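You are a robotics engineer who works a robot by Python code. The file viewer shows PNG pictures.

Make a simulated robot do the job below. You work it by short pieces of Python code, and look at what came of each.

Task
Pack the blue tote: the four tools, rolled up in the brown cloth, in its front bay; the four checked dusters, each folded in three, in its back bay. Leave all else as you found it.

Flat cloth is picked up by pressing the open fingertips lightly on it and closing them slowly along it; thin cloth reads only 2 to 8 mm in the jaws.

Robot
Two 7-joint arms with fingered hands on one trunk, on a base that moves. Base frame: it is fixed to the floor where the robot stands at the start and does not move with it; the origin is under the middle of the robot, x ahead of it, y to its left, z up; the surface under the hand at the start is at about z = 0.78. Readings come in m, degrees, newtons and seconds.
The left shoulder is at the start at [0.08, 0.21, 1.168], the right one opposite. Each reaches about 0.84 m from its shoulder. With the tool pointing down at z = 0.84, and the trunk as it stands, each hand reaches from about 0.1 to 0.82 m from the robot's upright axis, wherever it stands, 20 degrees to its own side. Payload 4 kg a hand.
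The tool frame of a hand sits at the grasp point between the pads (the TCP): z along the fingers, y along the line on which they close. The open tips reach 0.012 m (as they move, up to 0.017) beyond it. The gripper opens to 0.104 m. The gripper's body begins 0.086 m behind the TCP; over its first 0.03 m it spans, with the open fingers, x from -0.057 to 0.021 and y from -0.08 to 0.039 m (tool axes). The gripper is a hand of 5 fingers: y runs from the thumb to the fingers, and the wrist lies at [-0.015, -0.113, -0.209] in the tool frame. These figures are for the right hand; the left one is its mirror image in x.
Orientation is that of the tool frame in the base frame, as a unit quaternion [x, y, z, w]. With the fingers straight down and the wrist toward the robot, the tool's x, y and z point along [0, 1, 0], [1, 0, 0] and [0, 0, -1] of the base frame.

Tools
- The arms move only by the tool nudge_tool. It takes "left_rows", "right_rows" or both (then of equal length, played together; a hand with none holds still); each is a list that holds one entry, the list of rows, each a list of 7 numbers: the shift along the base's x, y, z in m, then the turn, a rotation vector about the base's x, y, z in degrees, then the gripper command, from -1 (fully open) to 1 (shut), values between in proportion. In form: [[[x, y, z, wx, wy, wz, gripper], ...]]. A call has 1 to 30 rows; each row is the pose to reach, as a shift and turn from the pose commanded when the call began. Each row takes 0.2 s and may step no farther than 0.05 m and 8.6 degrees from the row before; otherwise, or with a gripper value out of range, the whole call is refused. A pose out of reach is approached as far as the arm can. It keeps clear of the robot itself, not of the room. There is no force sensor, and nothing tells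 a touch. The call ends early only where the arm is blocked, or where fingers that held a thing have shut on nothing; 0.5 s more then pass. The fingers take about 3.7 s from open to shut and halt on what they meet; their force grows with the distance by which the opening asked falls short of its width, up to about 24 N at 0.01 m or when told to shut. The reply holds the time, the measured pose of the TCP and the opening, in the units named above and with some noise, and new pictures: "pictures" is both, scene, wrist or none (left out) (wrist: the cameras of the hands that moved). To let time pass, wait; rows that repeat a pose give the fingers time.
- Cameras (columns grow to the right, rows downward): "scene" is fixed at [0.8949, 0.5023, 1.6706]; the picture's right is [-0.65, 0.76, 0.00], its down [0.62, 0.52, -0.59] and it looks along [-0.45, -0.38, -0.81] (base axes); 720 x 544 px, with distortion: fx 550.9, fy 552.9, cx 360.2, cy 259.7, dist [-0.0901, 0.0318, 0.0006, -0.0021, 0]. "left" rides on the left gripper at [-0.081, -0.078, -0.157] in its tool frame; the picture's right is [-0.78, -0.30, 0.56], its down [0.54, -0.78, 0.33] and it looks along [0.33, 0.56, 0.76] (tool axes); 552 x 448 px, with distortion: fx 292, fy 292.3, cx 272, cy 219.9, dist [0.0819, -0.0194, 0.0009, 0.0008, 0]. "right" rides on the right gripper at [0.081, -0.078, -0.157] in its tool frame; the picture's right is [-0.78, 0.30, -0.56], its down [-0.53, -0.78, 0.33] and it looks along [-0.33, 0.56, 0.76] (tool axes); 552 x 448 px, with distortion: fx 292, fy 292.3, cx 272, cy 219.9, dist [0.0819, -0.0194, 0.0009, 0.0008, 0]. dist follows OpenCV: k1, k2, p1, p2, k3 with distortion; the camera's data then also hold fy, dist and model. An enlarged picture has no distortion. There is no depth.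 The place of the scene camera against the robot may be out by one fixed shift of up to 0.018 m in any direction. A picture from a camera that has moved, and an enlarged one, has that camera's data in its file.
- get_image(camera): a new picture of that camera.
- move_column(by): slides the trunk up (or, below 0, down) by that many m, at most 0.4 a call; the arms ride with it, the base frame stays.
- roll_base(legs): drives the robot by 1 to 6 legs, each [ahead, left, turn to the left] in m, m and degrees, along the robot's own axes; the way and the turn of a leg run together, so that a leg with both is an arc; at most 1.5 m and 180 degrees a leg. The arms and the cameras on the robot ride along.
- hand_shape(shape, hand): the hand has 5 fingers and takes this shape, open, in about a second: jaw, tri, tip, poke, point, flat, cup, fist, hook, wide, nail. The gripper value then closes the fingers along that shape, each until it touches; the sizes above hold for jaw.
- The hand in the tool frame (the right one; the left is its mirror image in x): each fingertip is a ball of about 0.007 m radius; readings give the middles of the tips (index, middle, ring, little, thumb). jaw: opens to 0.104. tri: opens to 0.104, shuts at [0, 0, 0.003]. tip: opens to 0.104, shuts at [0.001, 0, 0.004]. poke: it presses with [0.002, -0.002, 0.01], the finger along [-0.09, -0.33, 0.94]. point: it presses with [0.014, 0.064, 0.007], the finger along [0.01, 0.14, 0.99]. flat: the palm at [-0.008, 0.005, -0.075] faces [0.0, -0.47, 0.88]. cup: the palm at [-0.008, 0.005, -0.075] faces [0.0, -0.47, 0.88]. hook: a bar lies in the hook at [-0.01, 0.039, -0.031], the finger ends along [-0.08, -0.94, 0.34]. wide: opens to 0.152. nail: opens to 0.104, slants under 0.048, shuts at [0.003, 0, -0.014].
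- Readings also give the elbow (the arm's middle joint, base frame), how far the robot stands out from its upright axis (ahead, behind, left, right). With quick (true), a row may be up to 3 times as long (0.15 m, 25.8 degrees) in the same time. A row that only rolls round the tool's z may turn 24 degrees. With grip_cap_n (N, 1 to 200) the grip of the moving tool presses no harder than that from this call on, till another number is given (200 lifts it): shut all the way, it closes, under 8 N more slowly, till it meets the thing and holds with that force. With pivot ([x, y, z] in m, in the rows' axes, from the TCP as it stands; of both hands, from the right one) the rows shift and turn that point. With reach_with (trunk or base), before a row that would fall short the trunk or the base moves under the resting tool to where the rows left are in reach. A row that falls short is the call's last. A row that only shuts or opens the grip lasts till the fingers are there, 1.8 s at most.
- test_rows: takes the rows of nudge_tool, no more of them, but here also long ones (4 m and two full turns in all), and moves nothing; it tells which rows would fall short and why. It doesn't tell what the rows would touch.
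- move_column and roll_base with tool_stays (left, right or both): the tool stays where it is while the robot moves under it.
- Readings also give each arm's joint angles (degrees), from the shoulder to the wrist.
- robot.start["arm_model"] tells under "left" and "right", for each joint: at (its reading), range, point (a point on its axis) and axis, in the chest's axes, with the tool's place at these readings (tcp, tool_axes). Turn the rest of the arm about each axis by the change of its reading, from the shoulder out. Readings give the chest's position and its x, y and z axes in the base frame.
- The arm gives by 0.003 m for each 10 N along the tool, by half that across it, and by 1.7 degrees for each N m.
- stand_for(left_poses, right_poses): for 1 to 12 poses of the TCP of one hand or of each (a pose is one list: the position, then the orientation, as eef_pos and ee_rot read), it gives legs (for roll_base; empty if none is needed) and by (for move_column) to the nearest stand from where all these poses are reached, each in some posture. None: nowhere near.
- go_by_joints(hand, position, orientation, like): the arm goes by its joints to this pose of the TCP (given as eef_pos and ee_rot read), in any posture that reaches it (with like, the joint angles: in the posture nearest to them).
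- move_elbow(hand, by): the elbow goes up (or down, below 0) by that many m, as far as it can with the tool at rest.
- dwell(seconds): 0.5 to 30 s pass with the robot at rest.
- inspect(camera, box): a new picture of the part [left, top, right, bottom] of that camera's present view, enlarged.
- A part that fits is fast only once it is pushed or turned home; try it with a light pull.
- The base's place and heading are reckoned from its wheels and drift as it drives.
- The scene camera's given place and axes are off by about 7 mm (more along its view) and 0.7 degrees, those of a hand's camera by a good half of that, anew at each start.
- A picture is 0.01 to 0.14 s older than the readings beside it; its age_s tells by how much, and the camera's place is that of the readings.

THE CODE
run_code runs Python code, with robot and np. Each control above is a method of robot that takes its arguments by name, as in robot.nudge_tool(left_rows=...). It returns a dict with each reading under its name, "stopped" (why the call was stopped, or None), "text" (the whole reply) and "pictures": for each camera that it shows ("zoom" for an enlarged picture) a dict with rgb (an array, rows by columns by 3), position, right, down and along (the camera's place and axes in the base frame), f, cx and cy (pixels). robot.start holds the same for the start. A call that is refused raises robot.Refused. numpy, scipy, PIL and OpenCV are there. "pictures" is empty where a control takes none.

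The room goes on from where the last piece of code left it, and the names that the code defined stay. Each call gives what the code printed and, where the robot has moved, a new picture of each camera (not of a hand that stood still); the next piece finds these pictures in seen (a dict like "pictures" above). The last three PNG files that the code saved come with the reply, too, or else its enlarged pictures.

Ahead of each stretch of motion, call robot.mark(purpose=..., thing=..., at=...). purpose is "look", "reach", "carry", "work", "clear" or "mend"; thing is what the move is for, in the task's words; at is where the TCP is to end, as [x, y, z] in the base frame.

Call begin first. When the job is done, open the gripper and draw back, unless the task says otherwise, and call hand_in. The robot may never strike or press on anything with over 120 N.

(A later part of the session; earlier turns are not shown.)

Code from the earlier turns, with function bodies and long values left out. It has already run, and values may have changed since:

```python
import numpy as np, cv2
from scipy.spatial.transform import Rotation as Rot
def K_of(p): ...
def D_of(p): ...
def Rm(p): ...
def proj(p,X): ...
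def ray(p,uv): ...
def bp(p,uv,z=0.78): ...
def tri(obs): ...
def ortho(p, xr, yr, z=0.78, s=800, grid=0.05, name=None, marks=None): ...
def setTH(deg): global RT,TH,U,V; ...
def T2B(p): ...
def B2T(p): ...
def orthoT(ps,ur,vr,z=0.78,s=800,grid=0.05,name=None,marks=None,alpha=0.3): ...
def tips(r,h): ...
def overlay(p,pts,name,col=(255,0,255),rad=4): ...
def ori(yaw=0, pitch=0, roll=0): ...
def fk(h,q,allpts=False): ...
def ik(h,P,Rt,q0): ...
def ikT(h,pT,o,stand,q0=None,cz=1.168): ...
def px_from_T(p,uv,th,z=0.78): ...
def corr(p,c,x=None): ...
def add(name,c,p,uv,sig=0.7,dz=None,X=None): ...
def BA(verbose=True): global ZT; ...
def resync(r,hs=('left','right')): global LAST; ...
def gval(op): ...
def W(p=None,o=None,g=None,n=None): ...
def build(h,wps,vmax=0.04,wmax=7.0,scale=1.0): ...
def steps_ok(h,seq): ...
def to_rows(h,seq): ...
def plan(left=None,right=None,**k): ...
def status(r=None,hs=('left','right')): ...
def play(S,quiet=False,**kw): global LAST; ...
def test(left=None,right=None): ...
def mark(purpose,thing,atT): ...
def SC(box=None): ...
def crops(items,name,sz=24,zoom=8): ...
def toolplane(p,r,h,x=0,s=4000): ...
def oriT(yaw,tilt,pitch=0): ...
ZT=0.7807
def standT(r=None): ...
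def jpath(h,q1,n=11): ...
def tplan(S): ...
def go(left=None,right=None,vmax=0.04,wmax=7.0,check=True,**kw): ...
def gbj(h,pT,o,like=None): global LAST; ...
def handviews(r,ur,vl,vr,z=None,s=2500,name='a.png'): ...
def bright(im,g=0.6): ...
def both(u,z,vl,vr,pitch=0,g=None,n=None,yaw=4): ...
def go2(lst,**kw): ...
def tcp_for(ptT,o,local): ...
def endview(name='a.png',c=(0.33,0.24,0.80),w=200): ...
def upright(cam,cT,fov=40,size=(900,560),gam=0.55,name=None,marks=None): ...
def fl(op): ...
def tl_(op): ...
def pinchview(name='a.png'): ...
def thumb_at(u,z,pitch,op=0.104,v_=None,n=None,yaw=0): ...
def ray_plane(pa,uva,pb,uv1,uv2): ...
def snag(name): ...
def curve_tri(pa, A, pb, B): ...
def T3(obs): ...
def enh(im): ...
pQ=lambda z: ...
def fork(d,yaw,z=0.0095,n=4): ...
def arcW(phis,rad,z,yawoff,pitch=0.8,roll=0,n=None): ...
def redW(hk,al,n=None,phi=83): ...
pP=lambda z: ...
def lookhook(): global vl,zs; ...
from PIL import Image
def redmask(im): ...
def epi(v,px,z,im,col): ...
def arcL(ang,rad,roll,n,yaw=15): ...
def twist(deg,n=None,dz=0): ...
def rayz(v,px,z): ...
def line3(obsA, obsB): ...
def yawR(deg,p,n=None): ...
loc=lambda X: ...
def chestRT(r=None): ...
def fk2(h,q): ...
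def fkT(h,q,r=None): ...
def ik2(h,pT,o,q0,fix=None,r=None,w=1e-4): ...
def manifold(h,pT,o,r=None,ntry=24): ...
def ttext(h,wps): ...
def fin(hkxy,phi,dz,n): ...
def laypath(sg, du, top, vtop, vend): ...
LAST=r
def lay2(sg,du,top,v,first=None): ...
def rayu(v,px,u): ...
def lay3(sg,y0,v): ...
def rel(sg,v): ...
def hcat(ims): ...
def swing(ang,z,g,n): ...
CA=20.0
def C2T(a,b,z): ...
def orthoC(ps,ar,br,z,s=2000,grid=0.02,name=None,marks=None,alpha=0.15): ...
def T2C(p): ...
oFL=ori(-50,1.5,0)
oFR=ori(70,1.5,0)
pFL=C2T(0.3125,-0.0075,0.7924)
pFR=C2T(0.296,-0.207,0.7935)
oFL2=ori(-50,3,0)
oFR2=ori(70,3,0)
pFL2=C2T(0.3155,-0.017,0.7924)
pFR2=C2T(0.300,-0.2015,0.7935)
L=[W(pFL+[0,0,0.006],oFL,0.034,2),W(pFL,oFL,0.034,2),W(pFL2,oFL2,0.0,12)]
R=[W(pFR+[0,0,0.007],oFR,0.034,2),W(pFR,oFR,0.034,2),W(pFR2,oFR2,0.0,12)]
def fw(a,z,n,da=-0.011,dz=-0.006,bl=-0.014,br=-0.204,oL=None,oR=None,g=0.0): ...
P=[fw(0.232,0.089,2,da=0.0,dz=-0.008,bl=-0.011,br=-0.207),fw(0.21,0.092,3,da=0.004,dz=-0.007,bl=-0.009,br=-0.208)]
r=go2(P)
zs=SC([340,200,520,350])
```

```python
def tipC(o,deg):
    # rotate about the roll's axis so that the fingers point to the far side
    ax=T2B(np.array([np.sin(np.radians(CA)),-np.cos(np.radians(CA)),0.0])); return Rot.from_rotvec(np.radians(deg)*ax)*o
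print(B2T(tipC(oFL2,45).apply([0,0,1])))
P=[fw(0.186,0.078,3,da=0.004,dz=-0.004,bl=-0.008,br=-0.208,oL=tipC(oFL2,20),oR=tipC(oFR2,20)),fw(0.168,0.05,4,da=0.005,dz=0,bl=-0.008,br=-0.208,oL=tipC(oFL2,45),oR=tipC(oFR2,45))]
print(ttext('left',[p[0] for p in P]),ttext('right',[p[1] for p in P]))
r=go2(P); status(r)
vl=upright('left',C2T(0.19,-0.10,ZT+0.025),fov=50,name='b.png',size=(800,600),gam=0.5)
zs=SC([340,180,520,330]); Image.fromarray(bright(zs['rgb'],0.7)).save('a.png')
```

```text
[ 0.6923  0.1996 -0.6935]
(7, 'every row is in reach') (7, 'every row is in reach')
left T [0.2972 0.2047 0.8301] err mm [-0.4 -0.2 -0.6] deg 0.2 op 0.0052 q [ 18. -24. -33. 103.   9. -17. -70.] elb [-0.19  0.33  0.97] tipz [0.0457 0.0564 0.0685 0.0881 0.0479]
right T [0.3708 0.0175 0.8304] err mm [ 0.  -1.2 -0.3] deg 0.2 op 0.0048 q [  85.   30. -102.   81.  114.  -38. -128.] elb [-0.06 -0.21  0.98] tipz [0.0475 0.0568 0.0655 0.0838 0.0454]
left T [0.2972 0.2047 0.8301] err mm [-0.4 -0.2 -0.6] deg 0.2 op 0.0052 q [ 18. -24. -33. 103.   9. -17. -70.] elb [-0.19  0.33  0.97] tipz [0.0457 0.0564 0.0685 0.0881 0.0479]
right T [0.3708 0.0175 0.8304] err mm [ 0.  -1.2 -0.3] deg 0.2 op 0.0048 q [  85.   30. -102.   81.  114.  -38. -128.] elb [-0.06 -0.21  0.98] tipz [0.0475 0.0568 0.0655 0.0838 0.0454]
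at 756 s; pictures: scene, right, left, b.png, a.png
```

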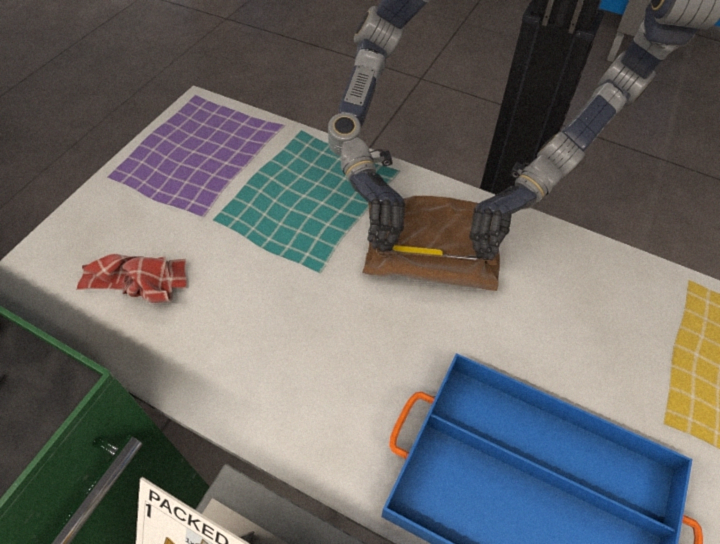

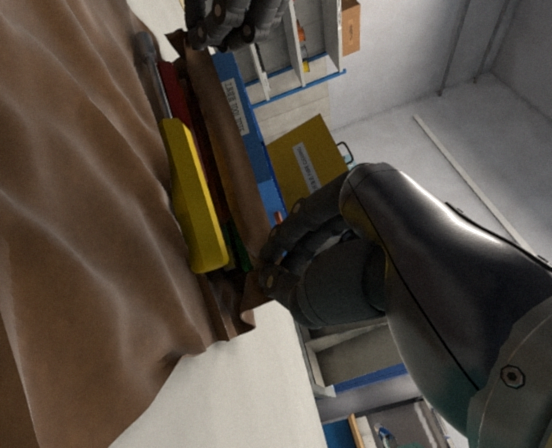

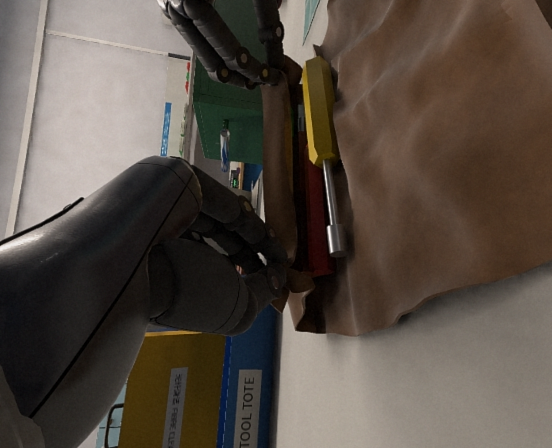

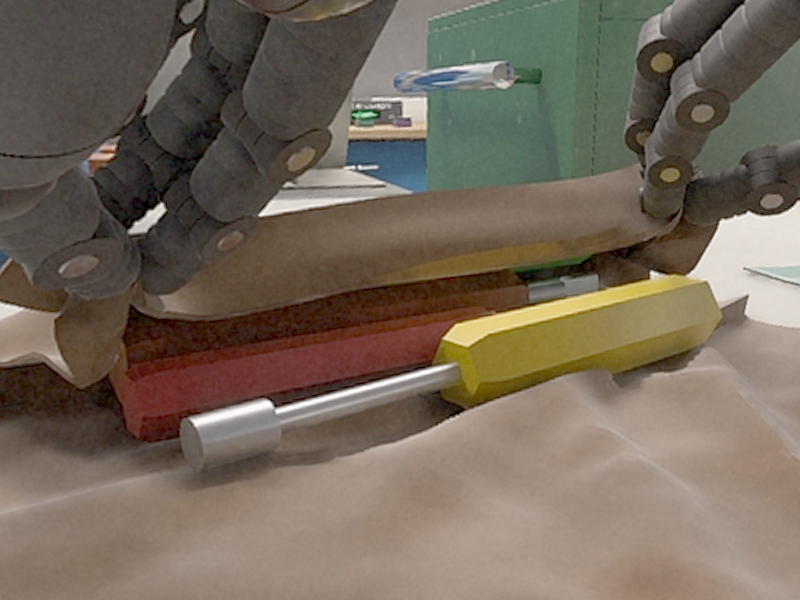

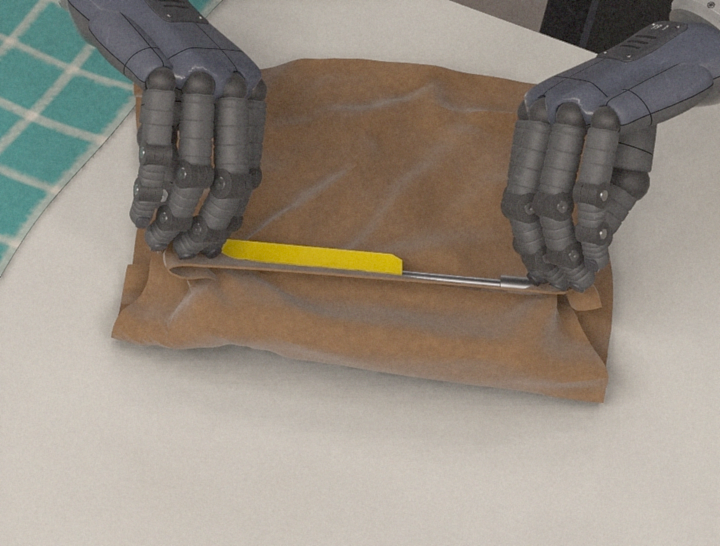

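```python
import inspect as _i
p=SC(); Image.fromarray(p['rgb']).save('a.png')
c=proj(p,T2B(C2T(0.17,-0.105,ZT+0.02)))
c=np.array(c).ravel(); print(c)
z=SC([int(c[0]-90),int(c[1]-70),int(c[0]+90),int(c[1]+66)]); Image.fromarray(bright(z['rgb'],0.7)).save('b.png')
l=robot.get_image(camera='left')['pictures']['left']; r_=robot.get_image(camera='right')['pictures']['right']
Image.fromarray(bright(np.hstack([l['rgb'],r_['rgb']]),0.7)).save('c.png')
```

```text
[434.1423 257.9581]
at 756 s; pictures: a.png, b.png, c.png
```

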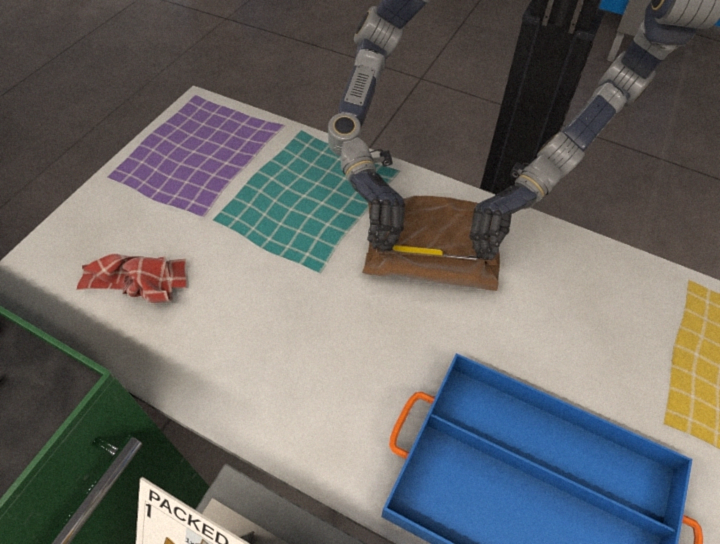

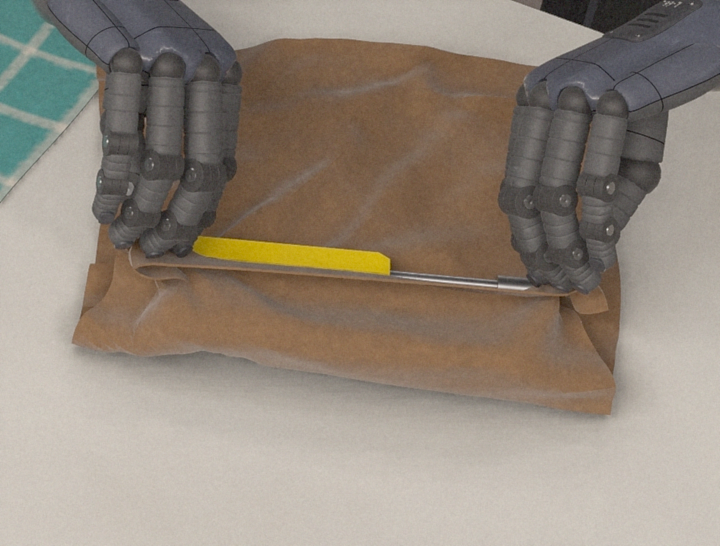

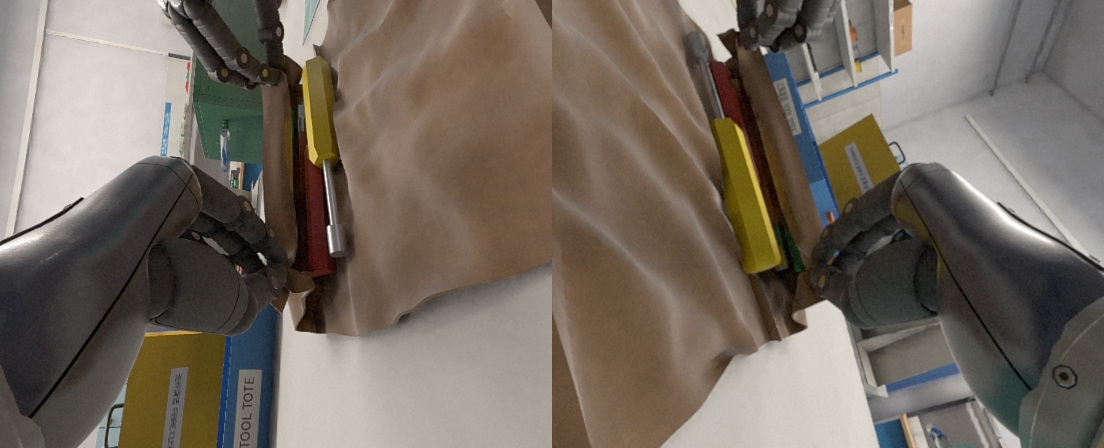

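```python
vl=upright('left',C2T(0.17,-0.12,ZT+0.035),fov=70,size=(1100,620),name='a.png')
vr=upright('right',C2T(0.17,-0.09,ZT+0.035),fov=70,size=(1100,620),name='b.png')
r=LAST if isinstance(LAST,dict) else None
print(type(LAST))
for h in ('left','right'):
    try:
        print(h, np.round([T2C(x)-[0,0,ZT] for x in B2T(tips(LAST,h))],4))
    except Exception as e: print(e)
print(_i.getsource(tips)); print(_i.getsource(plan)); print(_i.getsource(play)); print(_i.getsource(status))
```

```text
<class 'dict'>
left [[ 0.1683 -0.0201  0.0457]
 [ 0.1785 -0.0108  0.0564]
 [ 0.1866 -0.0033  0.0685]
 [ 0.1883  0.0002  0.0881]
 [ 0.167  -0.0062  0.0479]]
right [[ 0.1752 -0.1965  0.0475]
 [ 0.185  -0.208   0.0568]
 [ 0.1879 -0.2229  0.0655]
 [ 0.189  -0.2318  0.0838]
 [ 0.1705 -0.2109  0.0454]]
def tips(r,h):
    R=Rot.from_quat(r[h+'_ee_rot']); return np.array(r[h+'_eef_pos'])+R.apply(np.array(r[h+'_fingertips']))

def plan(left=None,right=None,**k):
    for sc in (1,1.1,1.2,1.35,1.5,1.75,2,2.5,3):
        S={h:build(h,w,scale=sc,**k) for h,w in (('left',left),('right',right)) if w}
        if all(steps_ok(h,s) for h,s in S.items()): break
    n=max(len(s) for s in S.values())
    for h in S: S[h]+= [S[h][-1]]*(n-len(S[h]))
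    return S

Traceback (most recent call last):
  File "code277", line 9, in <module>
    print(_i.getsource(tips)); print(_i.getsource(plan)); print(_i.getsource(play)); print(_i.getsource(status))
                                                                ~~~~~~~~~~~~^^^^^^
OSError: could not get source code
at 756 s; pictures: a.png, b.png
```

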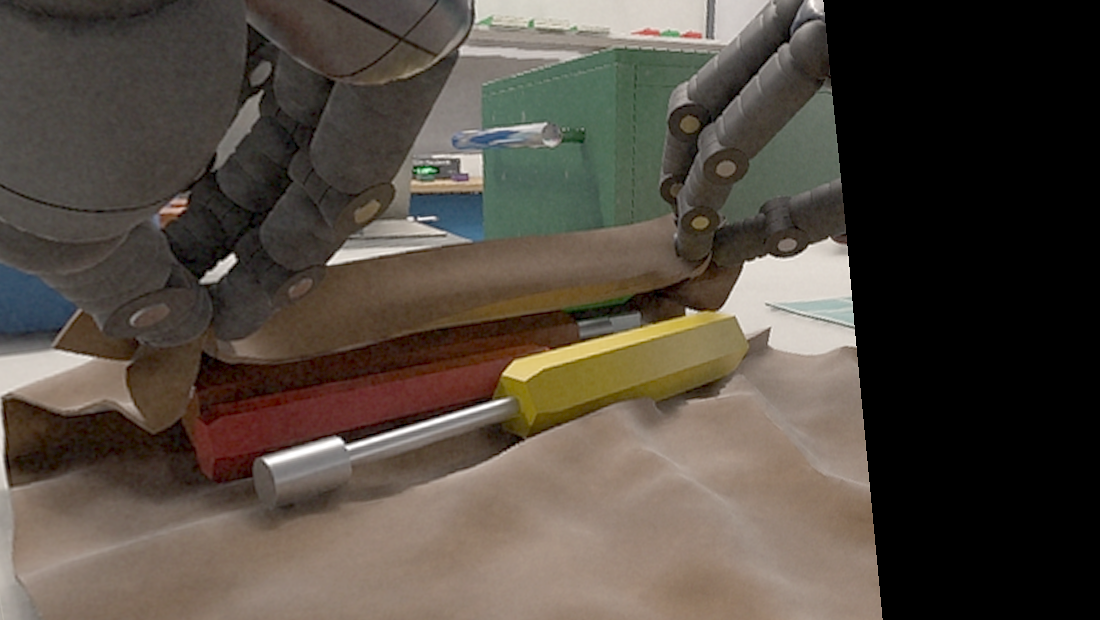

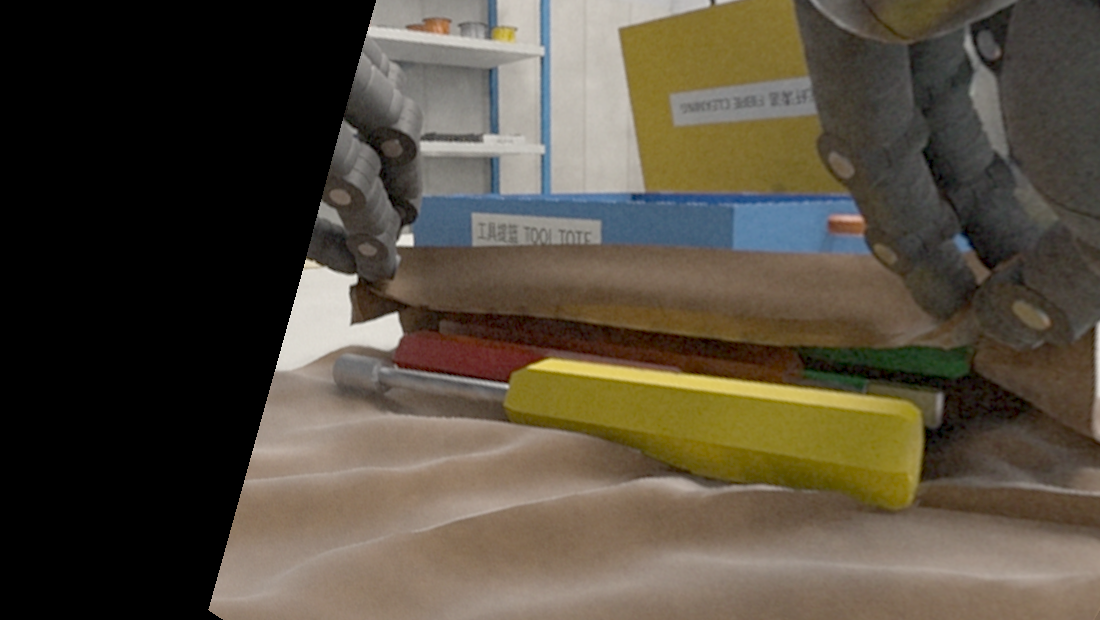

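```python
mark('work','brown cloth: lay the far flap on the tools',C2T(0.160,-0.008,ZT+0.039))
oL=tipC(oFL2,45); oR=tipC(oFR2,45)
r=go2([fw(0.160,0.039,5,da=0.003,dz=0,bl=-0.008,br=-0.208,oL=oL,oR=oR,g=0.0)])
status(r,('left','right'))
vl=upright('left',C2T(0.17,-0.12,ZT+0.035),fov=70,size=(1100,620),name='a.png')
vr=upright('right',C2T(0.17,-0.09,ZT+0.035),fov=70,size=(1100,620),name='b.png')
z=SC([int(c[0]-90),int(c[1]-70),int(c[0]+90),int(c[1]+66)]); Image.fromarray(bright(z['rgb'],0.7)).save('c.png')
```

```text
left T [0.2895 0.2022 0.8194] err mm [-0.6 -0.  -0.3] deg 0.3 op 0.0052 q [ 17. -25. -32. 102.   9. -14. -70.] elb [-0.2   0.33  0.97] tipz [0.0349 0.0457 0.0578 0.0774 0.0372]
right T [0.3612 0.0138 0.8196] err mm [-0.1 -1.5 -0.1] deg 0.4 op 0.0048 q [  89.   29. -104.   80.  115.  -40. -131.] elb [-0.07 -0.2   0.98] tipz [0.0367 0.0461 0.0547 0.0731 0.0346]
left T [0.2895 0.2022 0.8194] err mm [-0.6 -0.  -0.3] deg 0.3 op 0.0052 q [ 17. -25. -32. 102.   9. -14. -70.] elb [-0.2   0.33  0.97] tipz [0.0349 0.0457 0.0578 0.0774 0.0372]
right T [0.3612 0.0138 0.8196] err mm [-0.1 -1.5 -0.1] deg 0.4 op 0.0048 q [  89.   29. -104.   80.  115.  -40. -131.] elb [-0.07 -0.2   0.98] tipz [0.0367 0.0461 0.0547 0.0731 0.0346]
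at 758 s; pictures: scene, right, left, a.png, b.png, c.png
```

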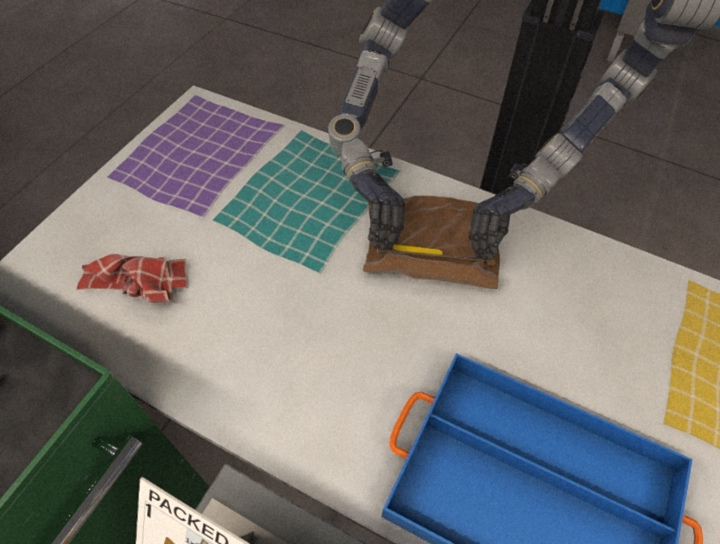

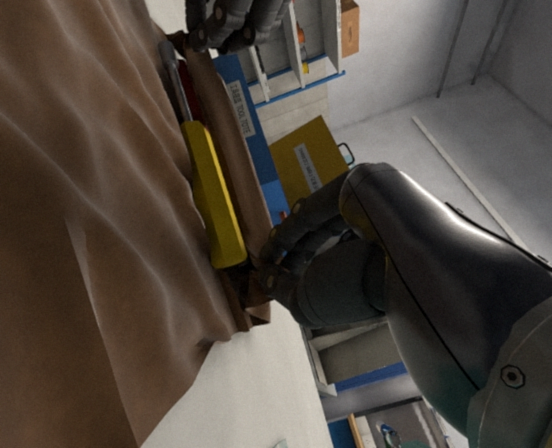

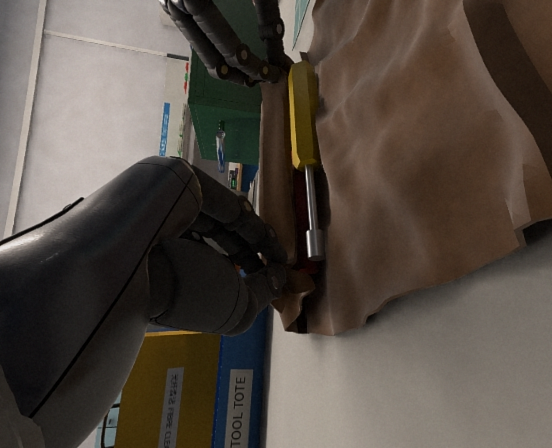

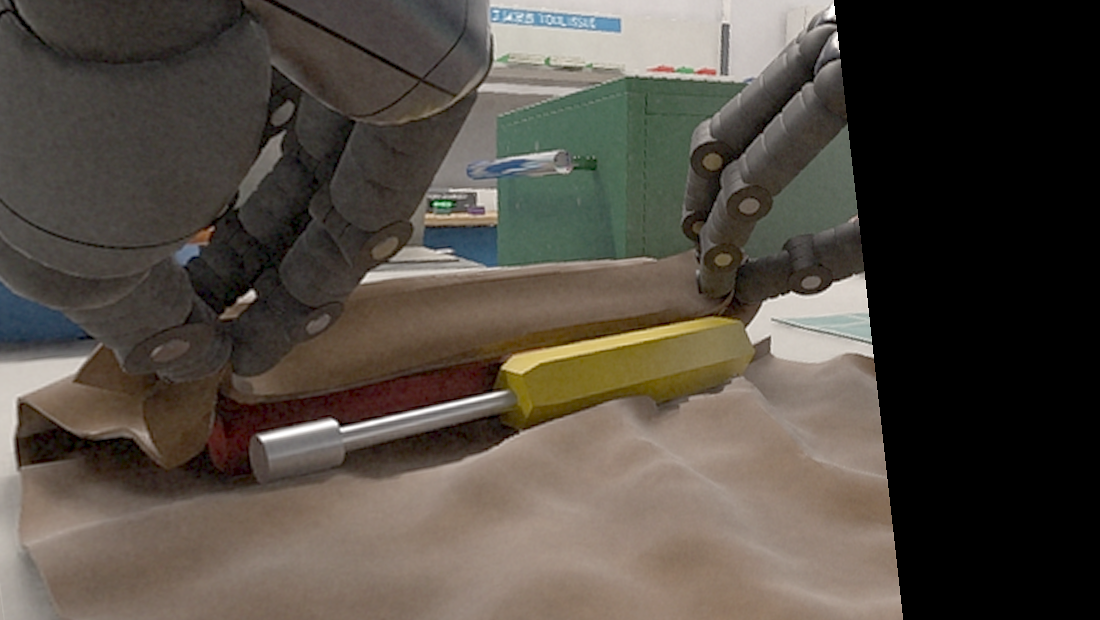

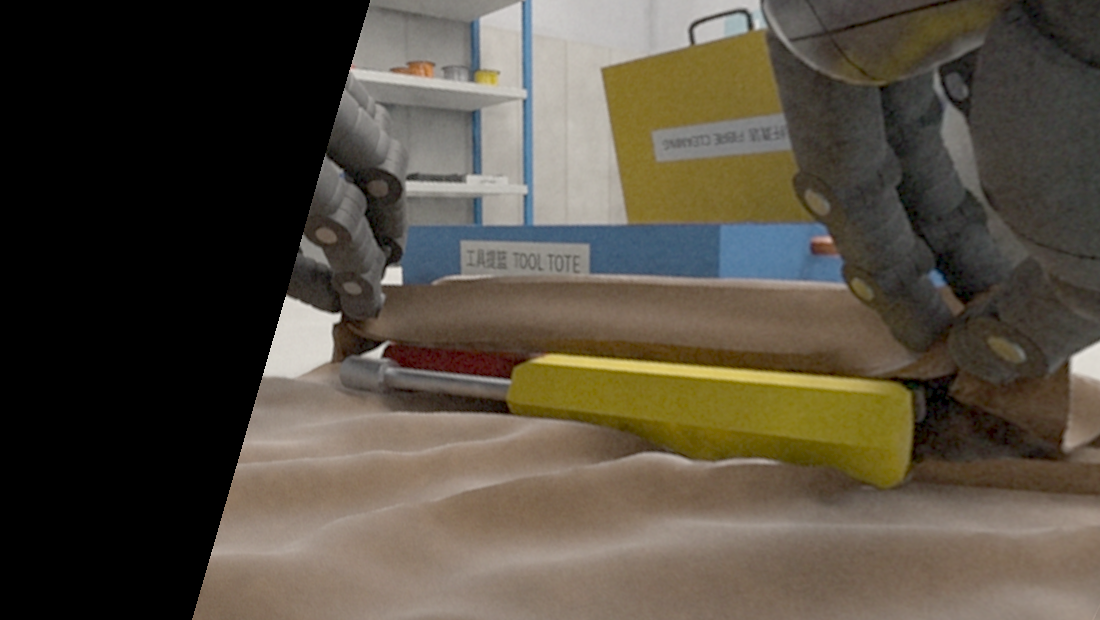

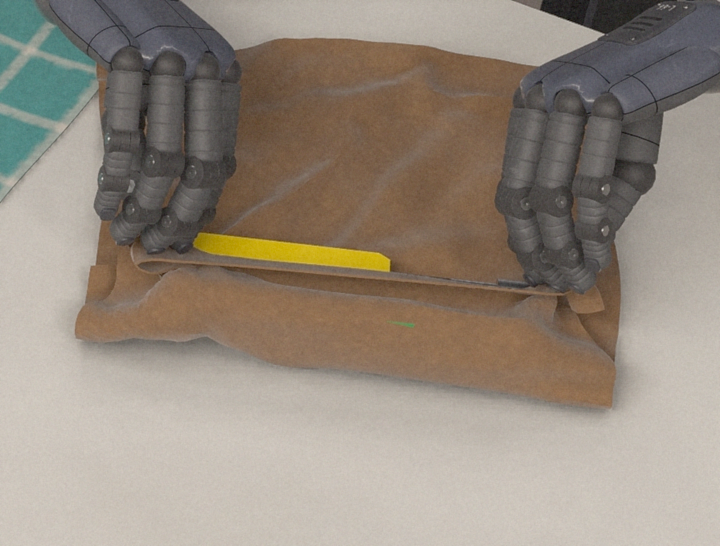

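```python
mark('clear','brown cloth: let go of the far flap',C2T(0.150,-0.006,ZT+0.065))
r=go2([fw(0.160,0.041,4,da=0.003,dz=0.002,bl=-0.008,br=-0.208,oL=oL,oR=oR,g=0.026),
       fw(0.148,0.062,5,da=0.003,dz=0.002,bl=-0.008,br=-0.208,oL=tipC(oFL2,35),oR=tipC(oFR2,35),g=0.030)])
vl=upright('left',C2T(0.17,-0.12,ZT+0.035),fov=70,size=(1100,620),name='a.png')
vr=upright('right',C2T(0.17,-0.09,ZT+0.035),fov=70,size=(1100,620),name='b.png')
z=SC([int(c[0]-90),int(c[1]-70),int(c[0]+90),int(c[1]+66)]); Image.fromarray(bright(z['rgb'],0.7)).save('c.png')
```

```text
left T [0.2784 0.1974 0.8429] err mm [-0.4 -0.7  0.2] deg 0.1 op 0.03 q [ 26. -25. -40. 110.   6. -33. -65.] elb [-0.19  0.31  0.97] tipz [0.0616 0.0706 0.0816 0.1003 0.0545]
right T [0.3497 0.0102 0.8444] err mm [-0.4 -1.  -0.3] deg 0.2 op 0.03 q [  82.   44. -109.   90.  109.  -31. -105.] elb [-0.05 -0.27  1.02] tipz [0.067  0.0739 0.085  0.1018 0.0525]
at 760 s; pictures: scene, right, left, a.png, b.png, c.png
```

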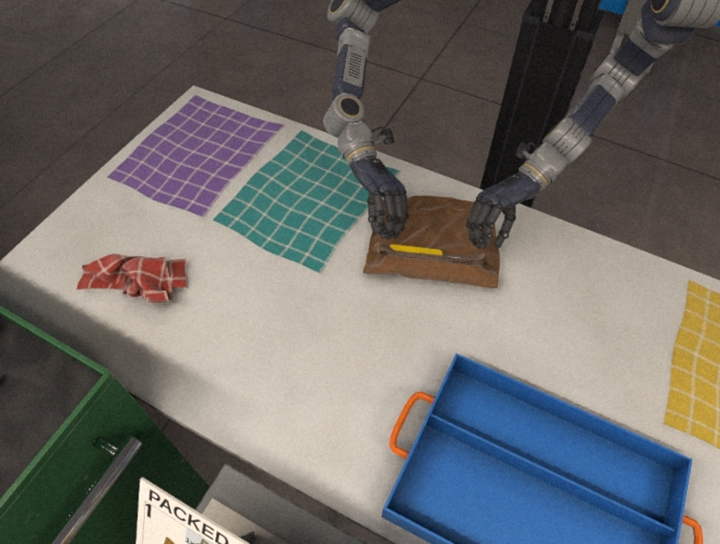

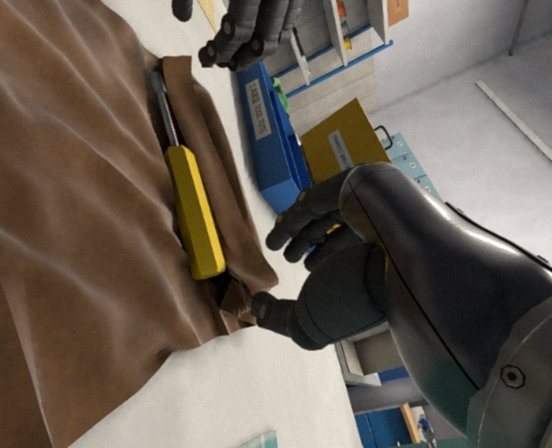

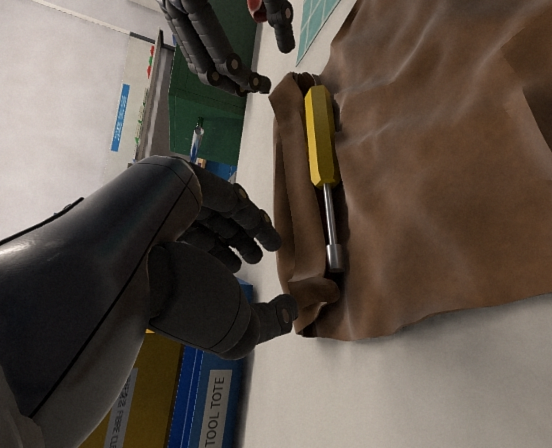

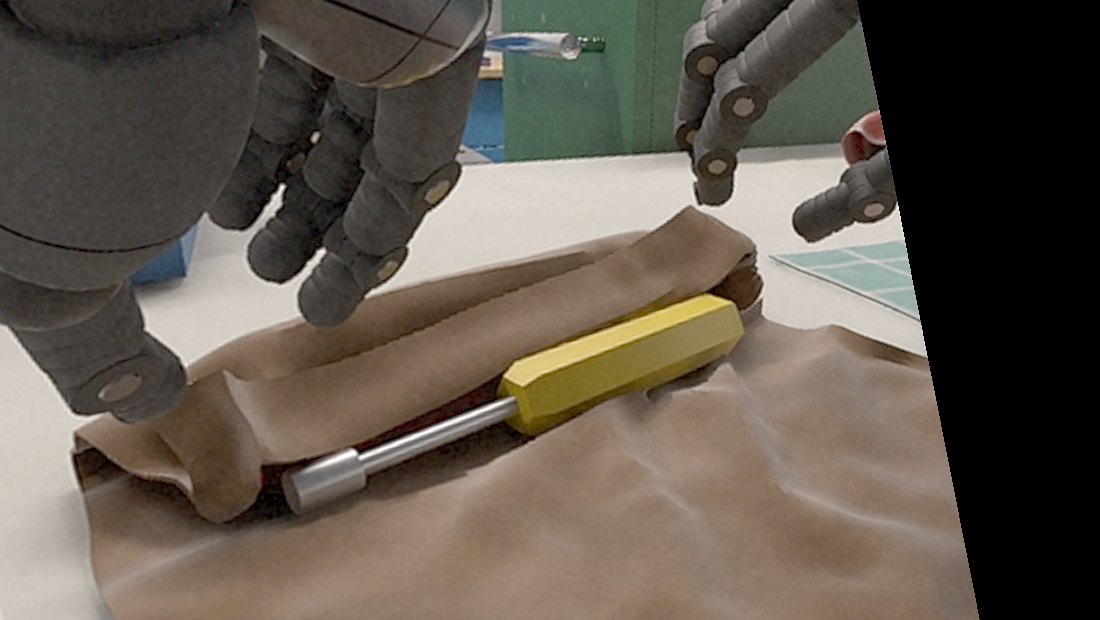

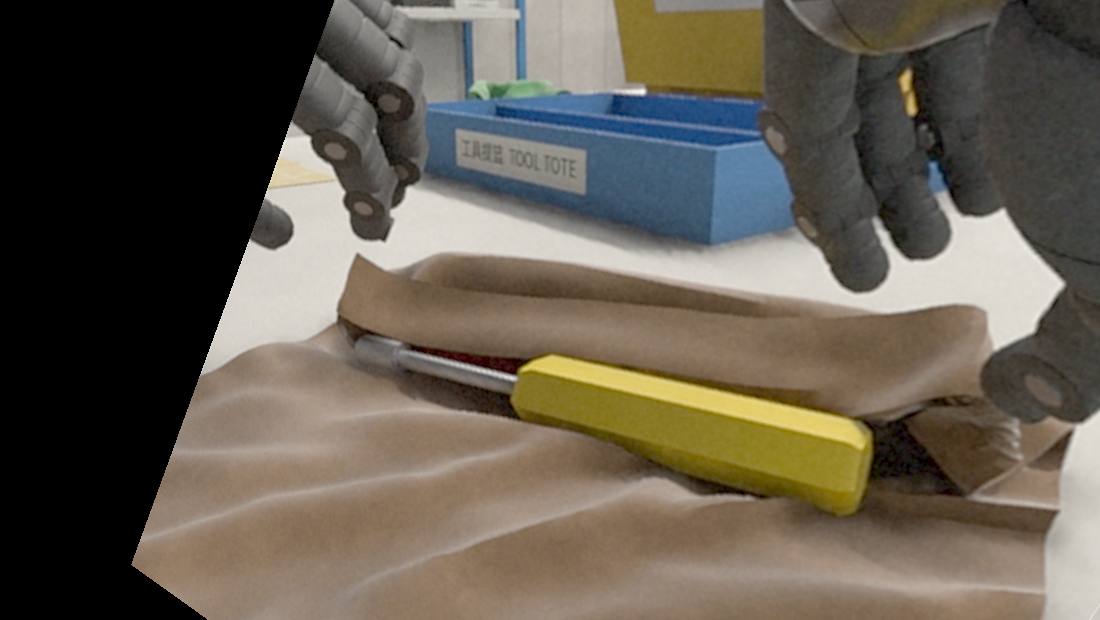

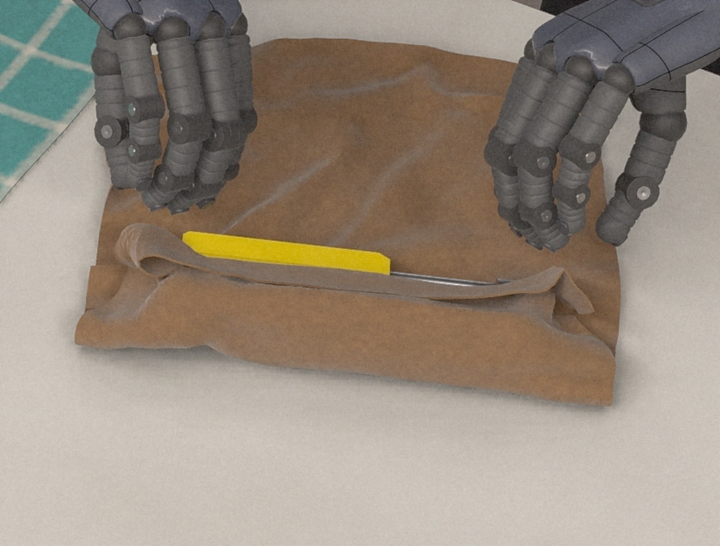

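```python
def C3(l):
    t=T3(l); t=np.array(t[0] if isinstance(t,tuple) else t,float); 
    return np.round(T2C(t),4)
print('left ear',C3([(vl,(225,372)),(vr,(358,257)),(z,(560,268))]))
print('right loop',C3([(vl,(692,208)),(z,(152,224))]))
print('yellow handle end top',C3([(vl,(722,300)),(vr,(862,425)),(z,(185,238))]))
print('yellow shoulder top',C3([(vl,(520,362)),(vr,(550,358)),(z,(385,258))]))
print('socket end',C3([(vl,(293,492)),(vr,(360,348))]))
orthoC([z],(-0.02,0.28),(-0.28,0.06),ZT+0.03,s=3000,name='a.png');
```

```text
left ear [ 0.1632 -0.0094  0.0445]
right loop [ 0.179  -0.2071  0.0581]
yellow handle end top [ 0.1562 -0.194   0.0262]
yellow shoulder top [ 0.1567 -0.0958  0.0257]
socket end [ 0.151  -0.0189  0.0134]
at 760 s; pictures: a.png
```

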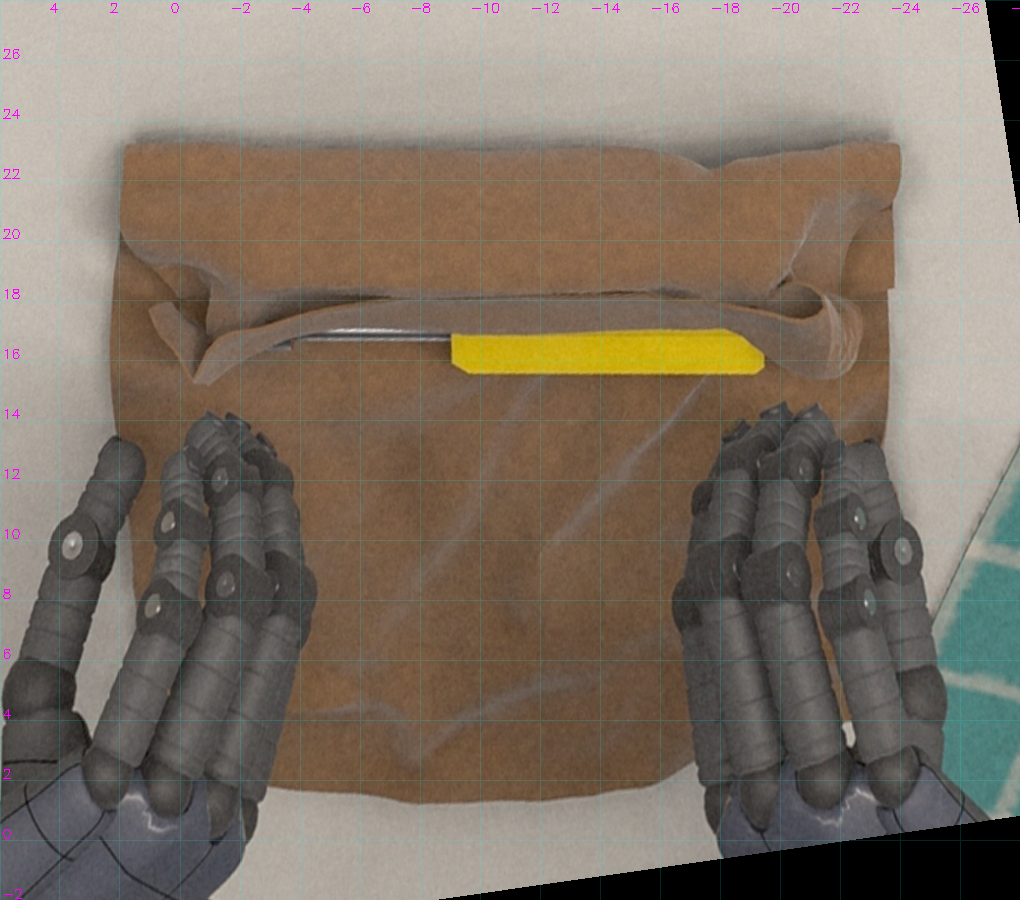

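```python
def rayC(v,px,z): 
    t=np.array(rayz(v,px,ZT+z)); return T2C([t[0],t[1],z])
for nm,v,px in (('edge',vl,(330,362)),('edge',vl,(450,312)),('edge',vl,(580,262)),('edge',vr,(500,295)),('edge',vr,(640,305)),('edge',vr,(780,318)),('hump',vl,(450,275)),('hump',vl,(300,322)),('hump',vl,(600,238)),('hump',vr,(470,254)),('hump',vr,(650,275))):
    print(nm,px,[tuple(np.round(rayC(v,px,zz)[:2],3)) for zz in (0.03,0.035,0.04,0.045,0.05)])
for px in ((250,278),(350,288),(450,298)):
    print('scene edge',px,[tuple(np.round(rayC(z,px,zz)[:2],3)) for zz in (0.03,0.035,0.04,0.045,0.05)])
```

```text
edge (330, 362) [(np.float64(0.188), np.float64(-0.048)), (np.float64(0.177), np.float64(-0.043)), (np.float64(0.166), np.float64(-0.038)), (np.float64(0.155), np.float64(-0.034)), (np.float64(0.144), np.float64(-0.029))]
edge (450, 312) [(np.float64(0.202), np.float64(-0.1)), (np.float64(0.19), np.float64(-0.093)), (np.float64(0.179), np.float64(-0.085)), (np.float64(0.167), np.float64(-0.078)), (np.float64(0.155), np.float64(-0.07))]
edge (580, 262) [(np.float64(0.219), np.float64(-0.179)), (np.float64(0.207), np.float64(-0.167)), (np.float64(0.194), np.float64(-0.155)), (np.float64(0.181), np.float64(-0.144)), (np.float64(0.169), np.float64(-0.132))]
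edge (500, 295) [(np.float64(0.187), np.float64(-0.057)), (np.float64(0.174), np.float64(-0.066)), (np.float64(0.162), np.float64(-0.075)), (np.float64(0.149), np.float64(-0.085)), (np.float64(0.137), np.float64(-0.094))]
edge (640, 305) [(np.float64(0.204), np.float64(-0.107)), (np.float64(0.191), np.float64(-0.113)), (np.float64(0.178), np.float64(-0.119)), (np.float64(0.164), np.float64(-0.126)), (np.float64(0.151), np.float64(-0.132))]
edge (780, 318) [(np.float64(0.218), np.float64(-0.153)), (np.float64(0.204), np.float64(-0.157)), (np.float64(0.19), np.float64(-0.161)), (np.float64(0.175), np.float64(-0.165)), (np.float64(0.161), np.float64(-0.169))]
hump (450, 275) [(np.float64(0.24), np.float64(-0.125)), (np.float64(0.226), np.float64(-0.116)), (np.float64(0.212), np.float64(-0.108)), (np.float64(0.198), np.float64(-0.099)), (np.float64(0.185), np.float64(-0.09))]
hump (300, 322) [(np.float64(0.227), np.float64(-0.055)), (np.float64(0.214), np.float64(-0.05)), (np.float64(0.201), np.float64(-0.045)), (np.float64(0.188), np.float64(-0.04)), (np.float64(0.175), np.float64(-0.035))]
hump (600, 238) [(np.float64(0.244), np.float64(-0.214)), (np.float64(0.23), np.float64(-0.2)), (np.float64(0.216), np.float64(-0.187)), (np.float64(0.202), np.float64(-0.174)), (np.float64(0.188), np.float64(-0.16))]
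hump (470, 254) [(np.float64(0.227), np.float64(-0.011)), (np.float64(0.213), np.float64(-0.022)), (np.float64(0.198), np.float64(-0.034)), (np.float64(0.183), np.float64(-0.046)), (np.float64(0.169), np.float64(-0.058))]
hump (650, 275) [(np.float64(0.241), np.float64(-0.093)), (np.float64(0.225), np.float64(-0.1)), (np.float64(0.21), np.float64(-0.107)), (np.float64(0.195), np.float64(-0.115)), (np.float64(0.179), np.float64(-0.122))]
scene edge (250, 278) [(np.float64(0.181), np.float64(-0.159)), (np.float64(0.184), np.float64(-0.159)), (np.float64(0.188), np.float64(-0.159)), (np.float64(0.192), np.float64(-0.159)), (np.float64(0.195), np.float64(-0.159))]
scene edge (350, 288) [(np.float64(0.18), np.float64(-0.109)), (np.float64(0.183), np.float64(-0.11)), (np.float64(0.187), np.float64(-0.11)), (np.float64(0.191), np.float64(-0.11)), (np.float64(0.195), np.float64(-0.111))]
scene edge (450, 298) [(np.float64(0.179), np.float64(-0.06)), (np.float64(0.183), np.float64(-0.061)), (np.float64(0.186), np.float64(-0.061)), (np.float64(0.19), np.float64(-0.062)), (np.float64(0.194), np.float64(-0.062))]
at 760 s; pictures: none, as the robot has not moved
```

```python
def tipTCP(h,pT,o,g,k=0):
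    # TCP (table frame) that puts finger k's tip centre at pT
    off=np.array([[0.006,0.007+g/2,0.004],[-0.011,0.007+g/2,0.004],[-0.028,0.008+g/2,0],[-0.043,0.01+g/2,-0.015],[0,-0.008-g/2,0.003]][k])
    if h=='left': off=off*[-1,1,1]
    return B2T(T2B(np.array(pT))-o.apply(off))
def tW(h,a,b,zb,o,g,n=None): return W(tipTCP(h,C2T(a,b,ZT+zb+0.007),o,g),o,g,n)
oRL=ori(2,-4); oRR=ori(38,-4); g=0.05
Lw=[tW('left',0.185,-0.030,0.075,ori(-8,8),g),tW('left',0.200,-0.030,0.055,oRL,g,4),tW('left',0.198,-0.030,0.035,oRL,g,3)]
Rw=[tW('right',0.190,-0.188,0.080,ori(48,8),g),tW('right',0.208,-0.188,0.064,oRR,g,4),tW('right',0.206,-0.188,0.042,oRR,g,3)]
Lw2=[tW('left',0.180,-0.030,0.028,oRL,g,3),tW('left',0.155,-0.030,0.023,oRL,g,3),tW('left',0.130,-0.030,0.016,oRL,g,3)]
Rw2=[tW('right',0.180,-0.188,0.032,oRR,g,3),tW('right',0.156,-0.188,0.029,oRR,g,3),tW('right',0.130,-0.188,0.022,oRR,g,3)]
print([np.round(T2C(w['p']),3) for w in Lw+Rw])
print(ttext('left',Lw+Lw2)); print(ttext('right',Rw+Rw2))
S=plan(Lw+Lw2,Rw+Rw2); print(len(S['left']),len(S['right']),tplan(S))
```

```text
[array([ 0.159, -0.01 ,  0.862]), array([ 0.172, -0.015,  0.849]), array([ 0.17 , -0.015,  0.829]), array([ 0.164, -0.208,  0.867]), array([ 0.18 , -0.203,  0.858]), array([ 0.178, -0.203,  0.836])]
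(26, 'every row is in reach')
(23, 'every row is in reach')
26 26 True
at 760 s; pictures: scene
```

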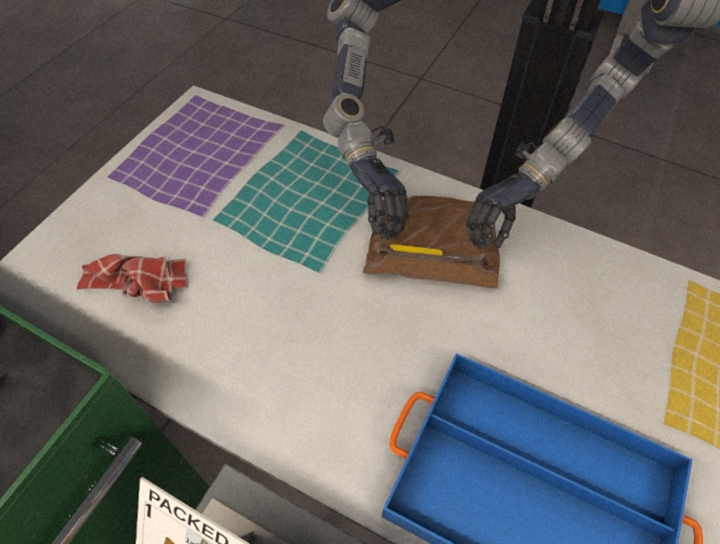

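```python
Lw[0]['n']=10; Rw[0]['n']=10
mark('reach','brown cloth: edge strip of the flap',Lw[-1]['p'])
r=go(left=Lw,right=Rw)
vl=upright('left',C2T(0.18,-0.06,ZT+0.03),fov=60,size=(1000,600),name='a.png')
vr=upright('right',C2T(0.18,-0.16,ZT+0.03),fov=60,size=(1000,600),name='b.png')
z=SC([int(c[0]-90),int(c[1]-70),int(c[0]+90),int(c[1]+66)]); Image.fromarray(bright(z['rgb'],0.7)).save('c.png')
```

```text
left T [0.3017 0.1983 0.8295] err mm [ 0.3 -1.1  0.6] deg 0.2 op 0.05 q [ 85. -28. -95. 100. -33. -68.   7.] elb [-0.09  0.23  0.97] tipz [0.0425 0.0428 0.0469 0.0584 0.0479]
right T [0.3736 0.0232 0.8361] err mm [-0.1 -1.4  0.2] deg 0.4 op 0.0492 q [  42.   80. -118.   88.   65.  -30.   23.] elb [ 0.15 -0.27  1.19] tipz [0.0494 0.0499 0.0532 0.0649 0.0548]
at 765 s; pictures: scene, right, left, a.png, b.png, c.png
```

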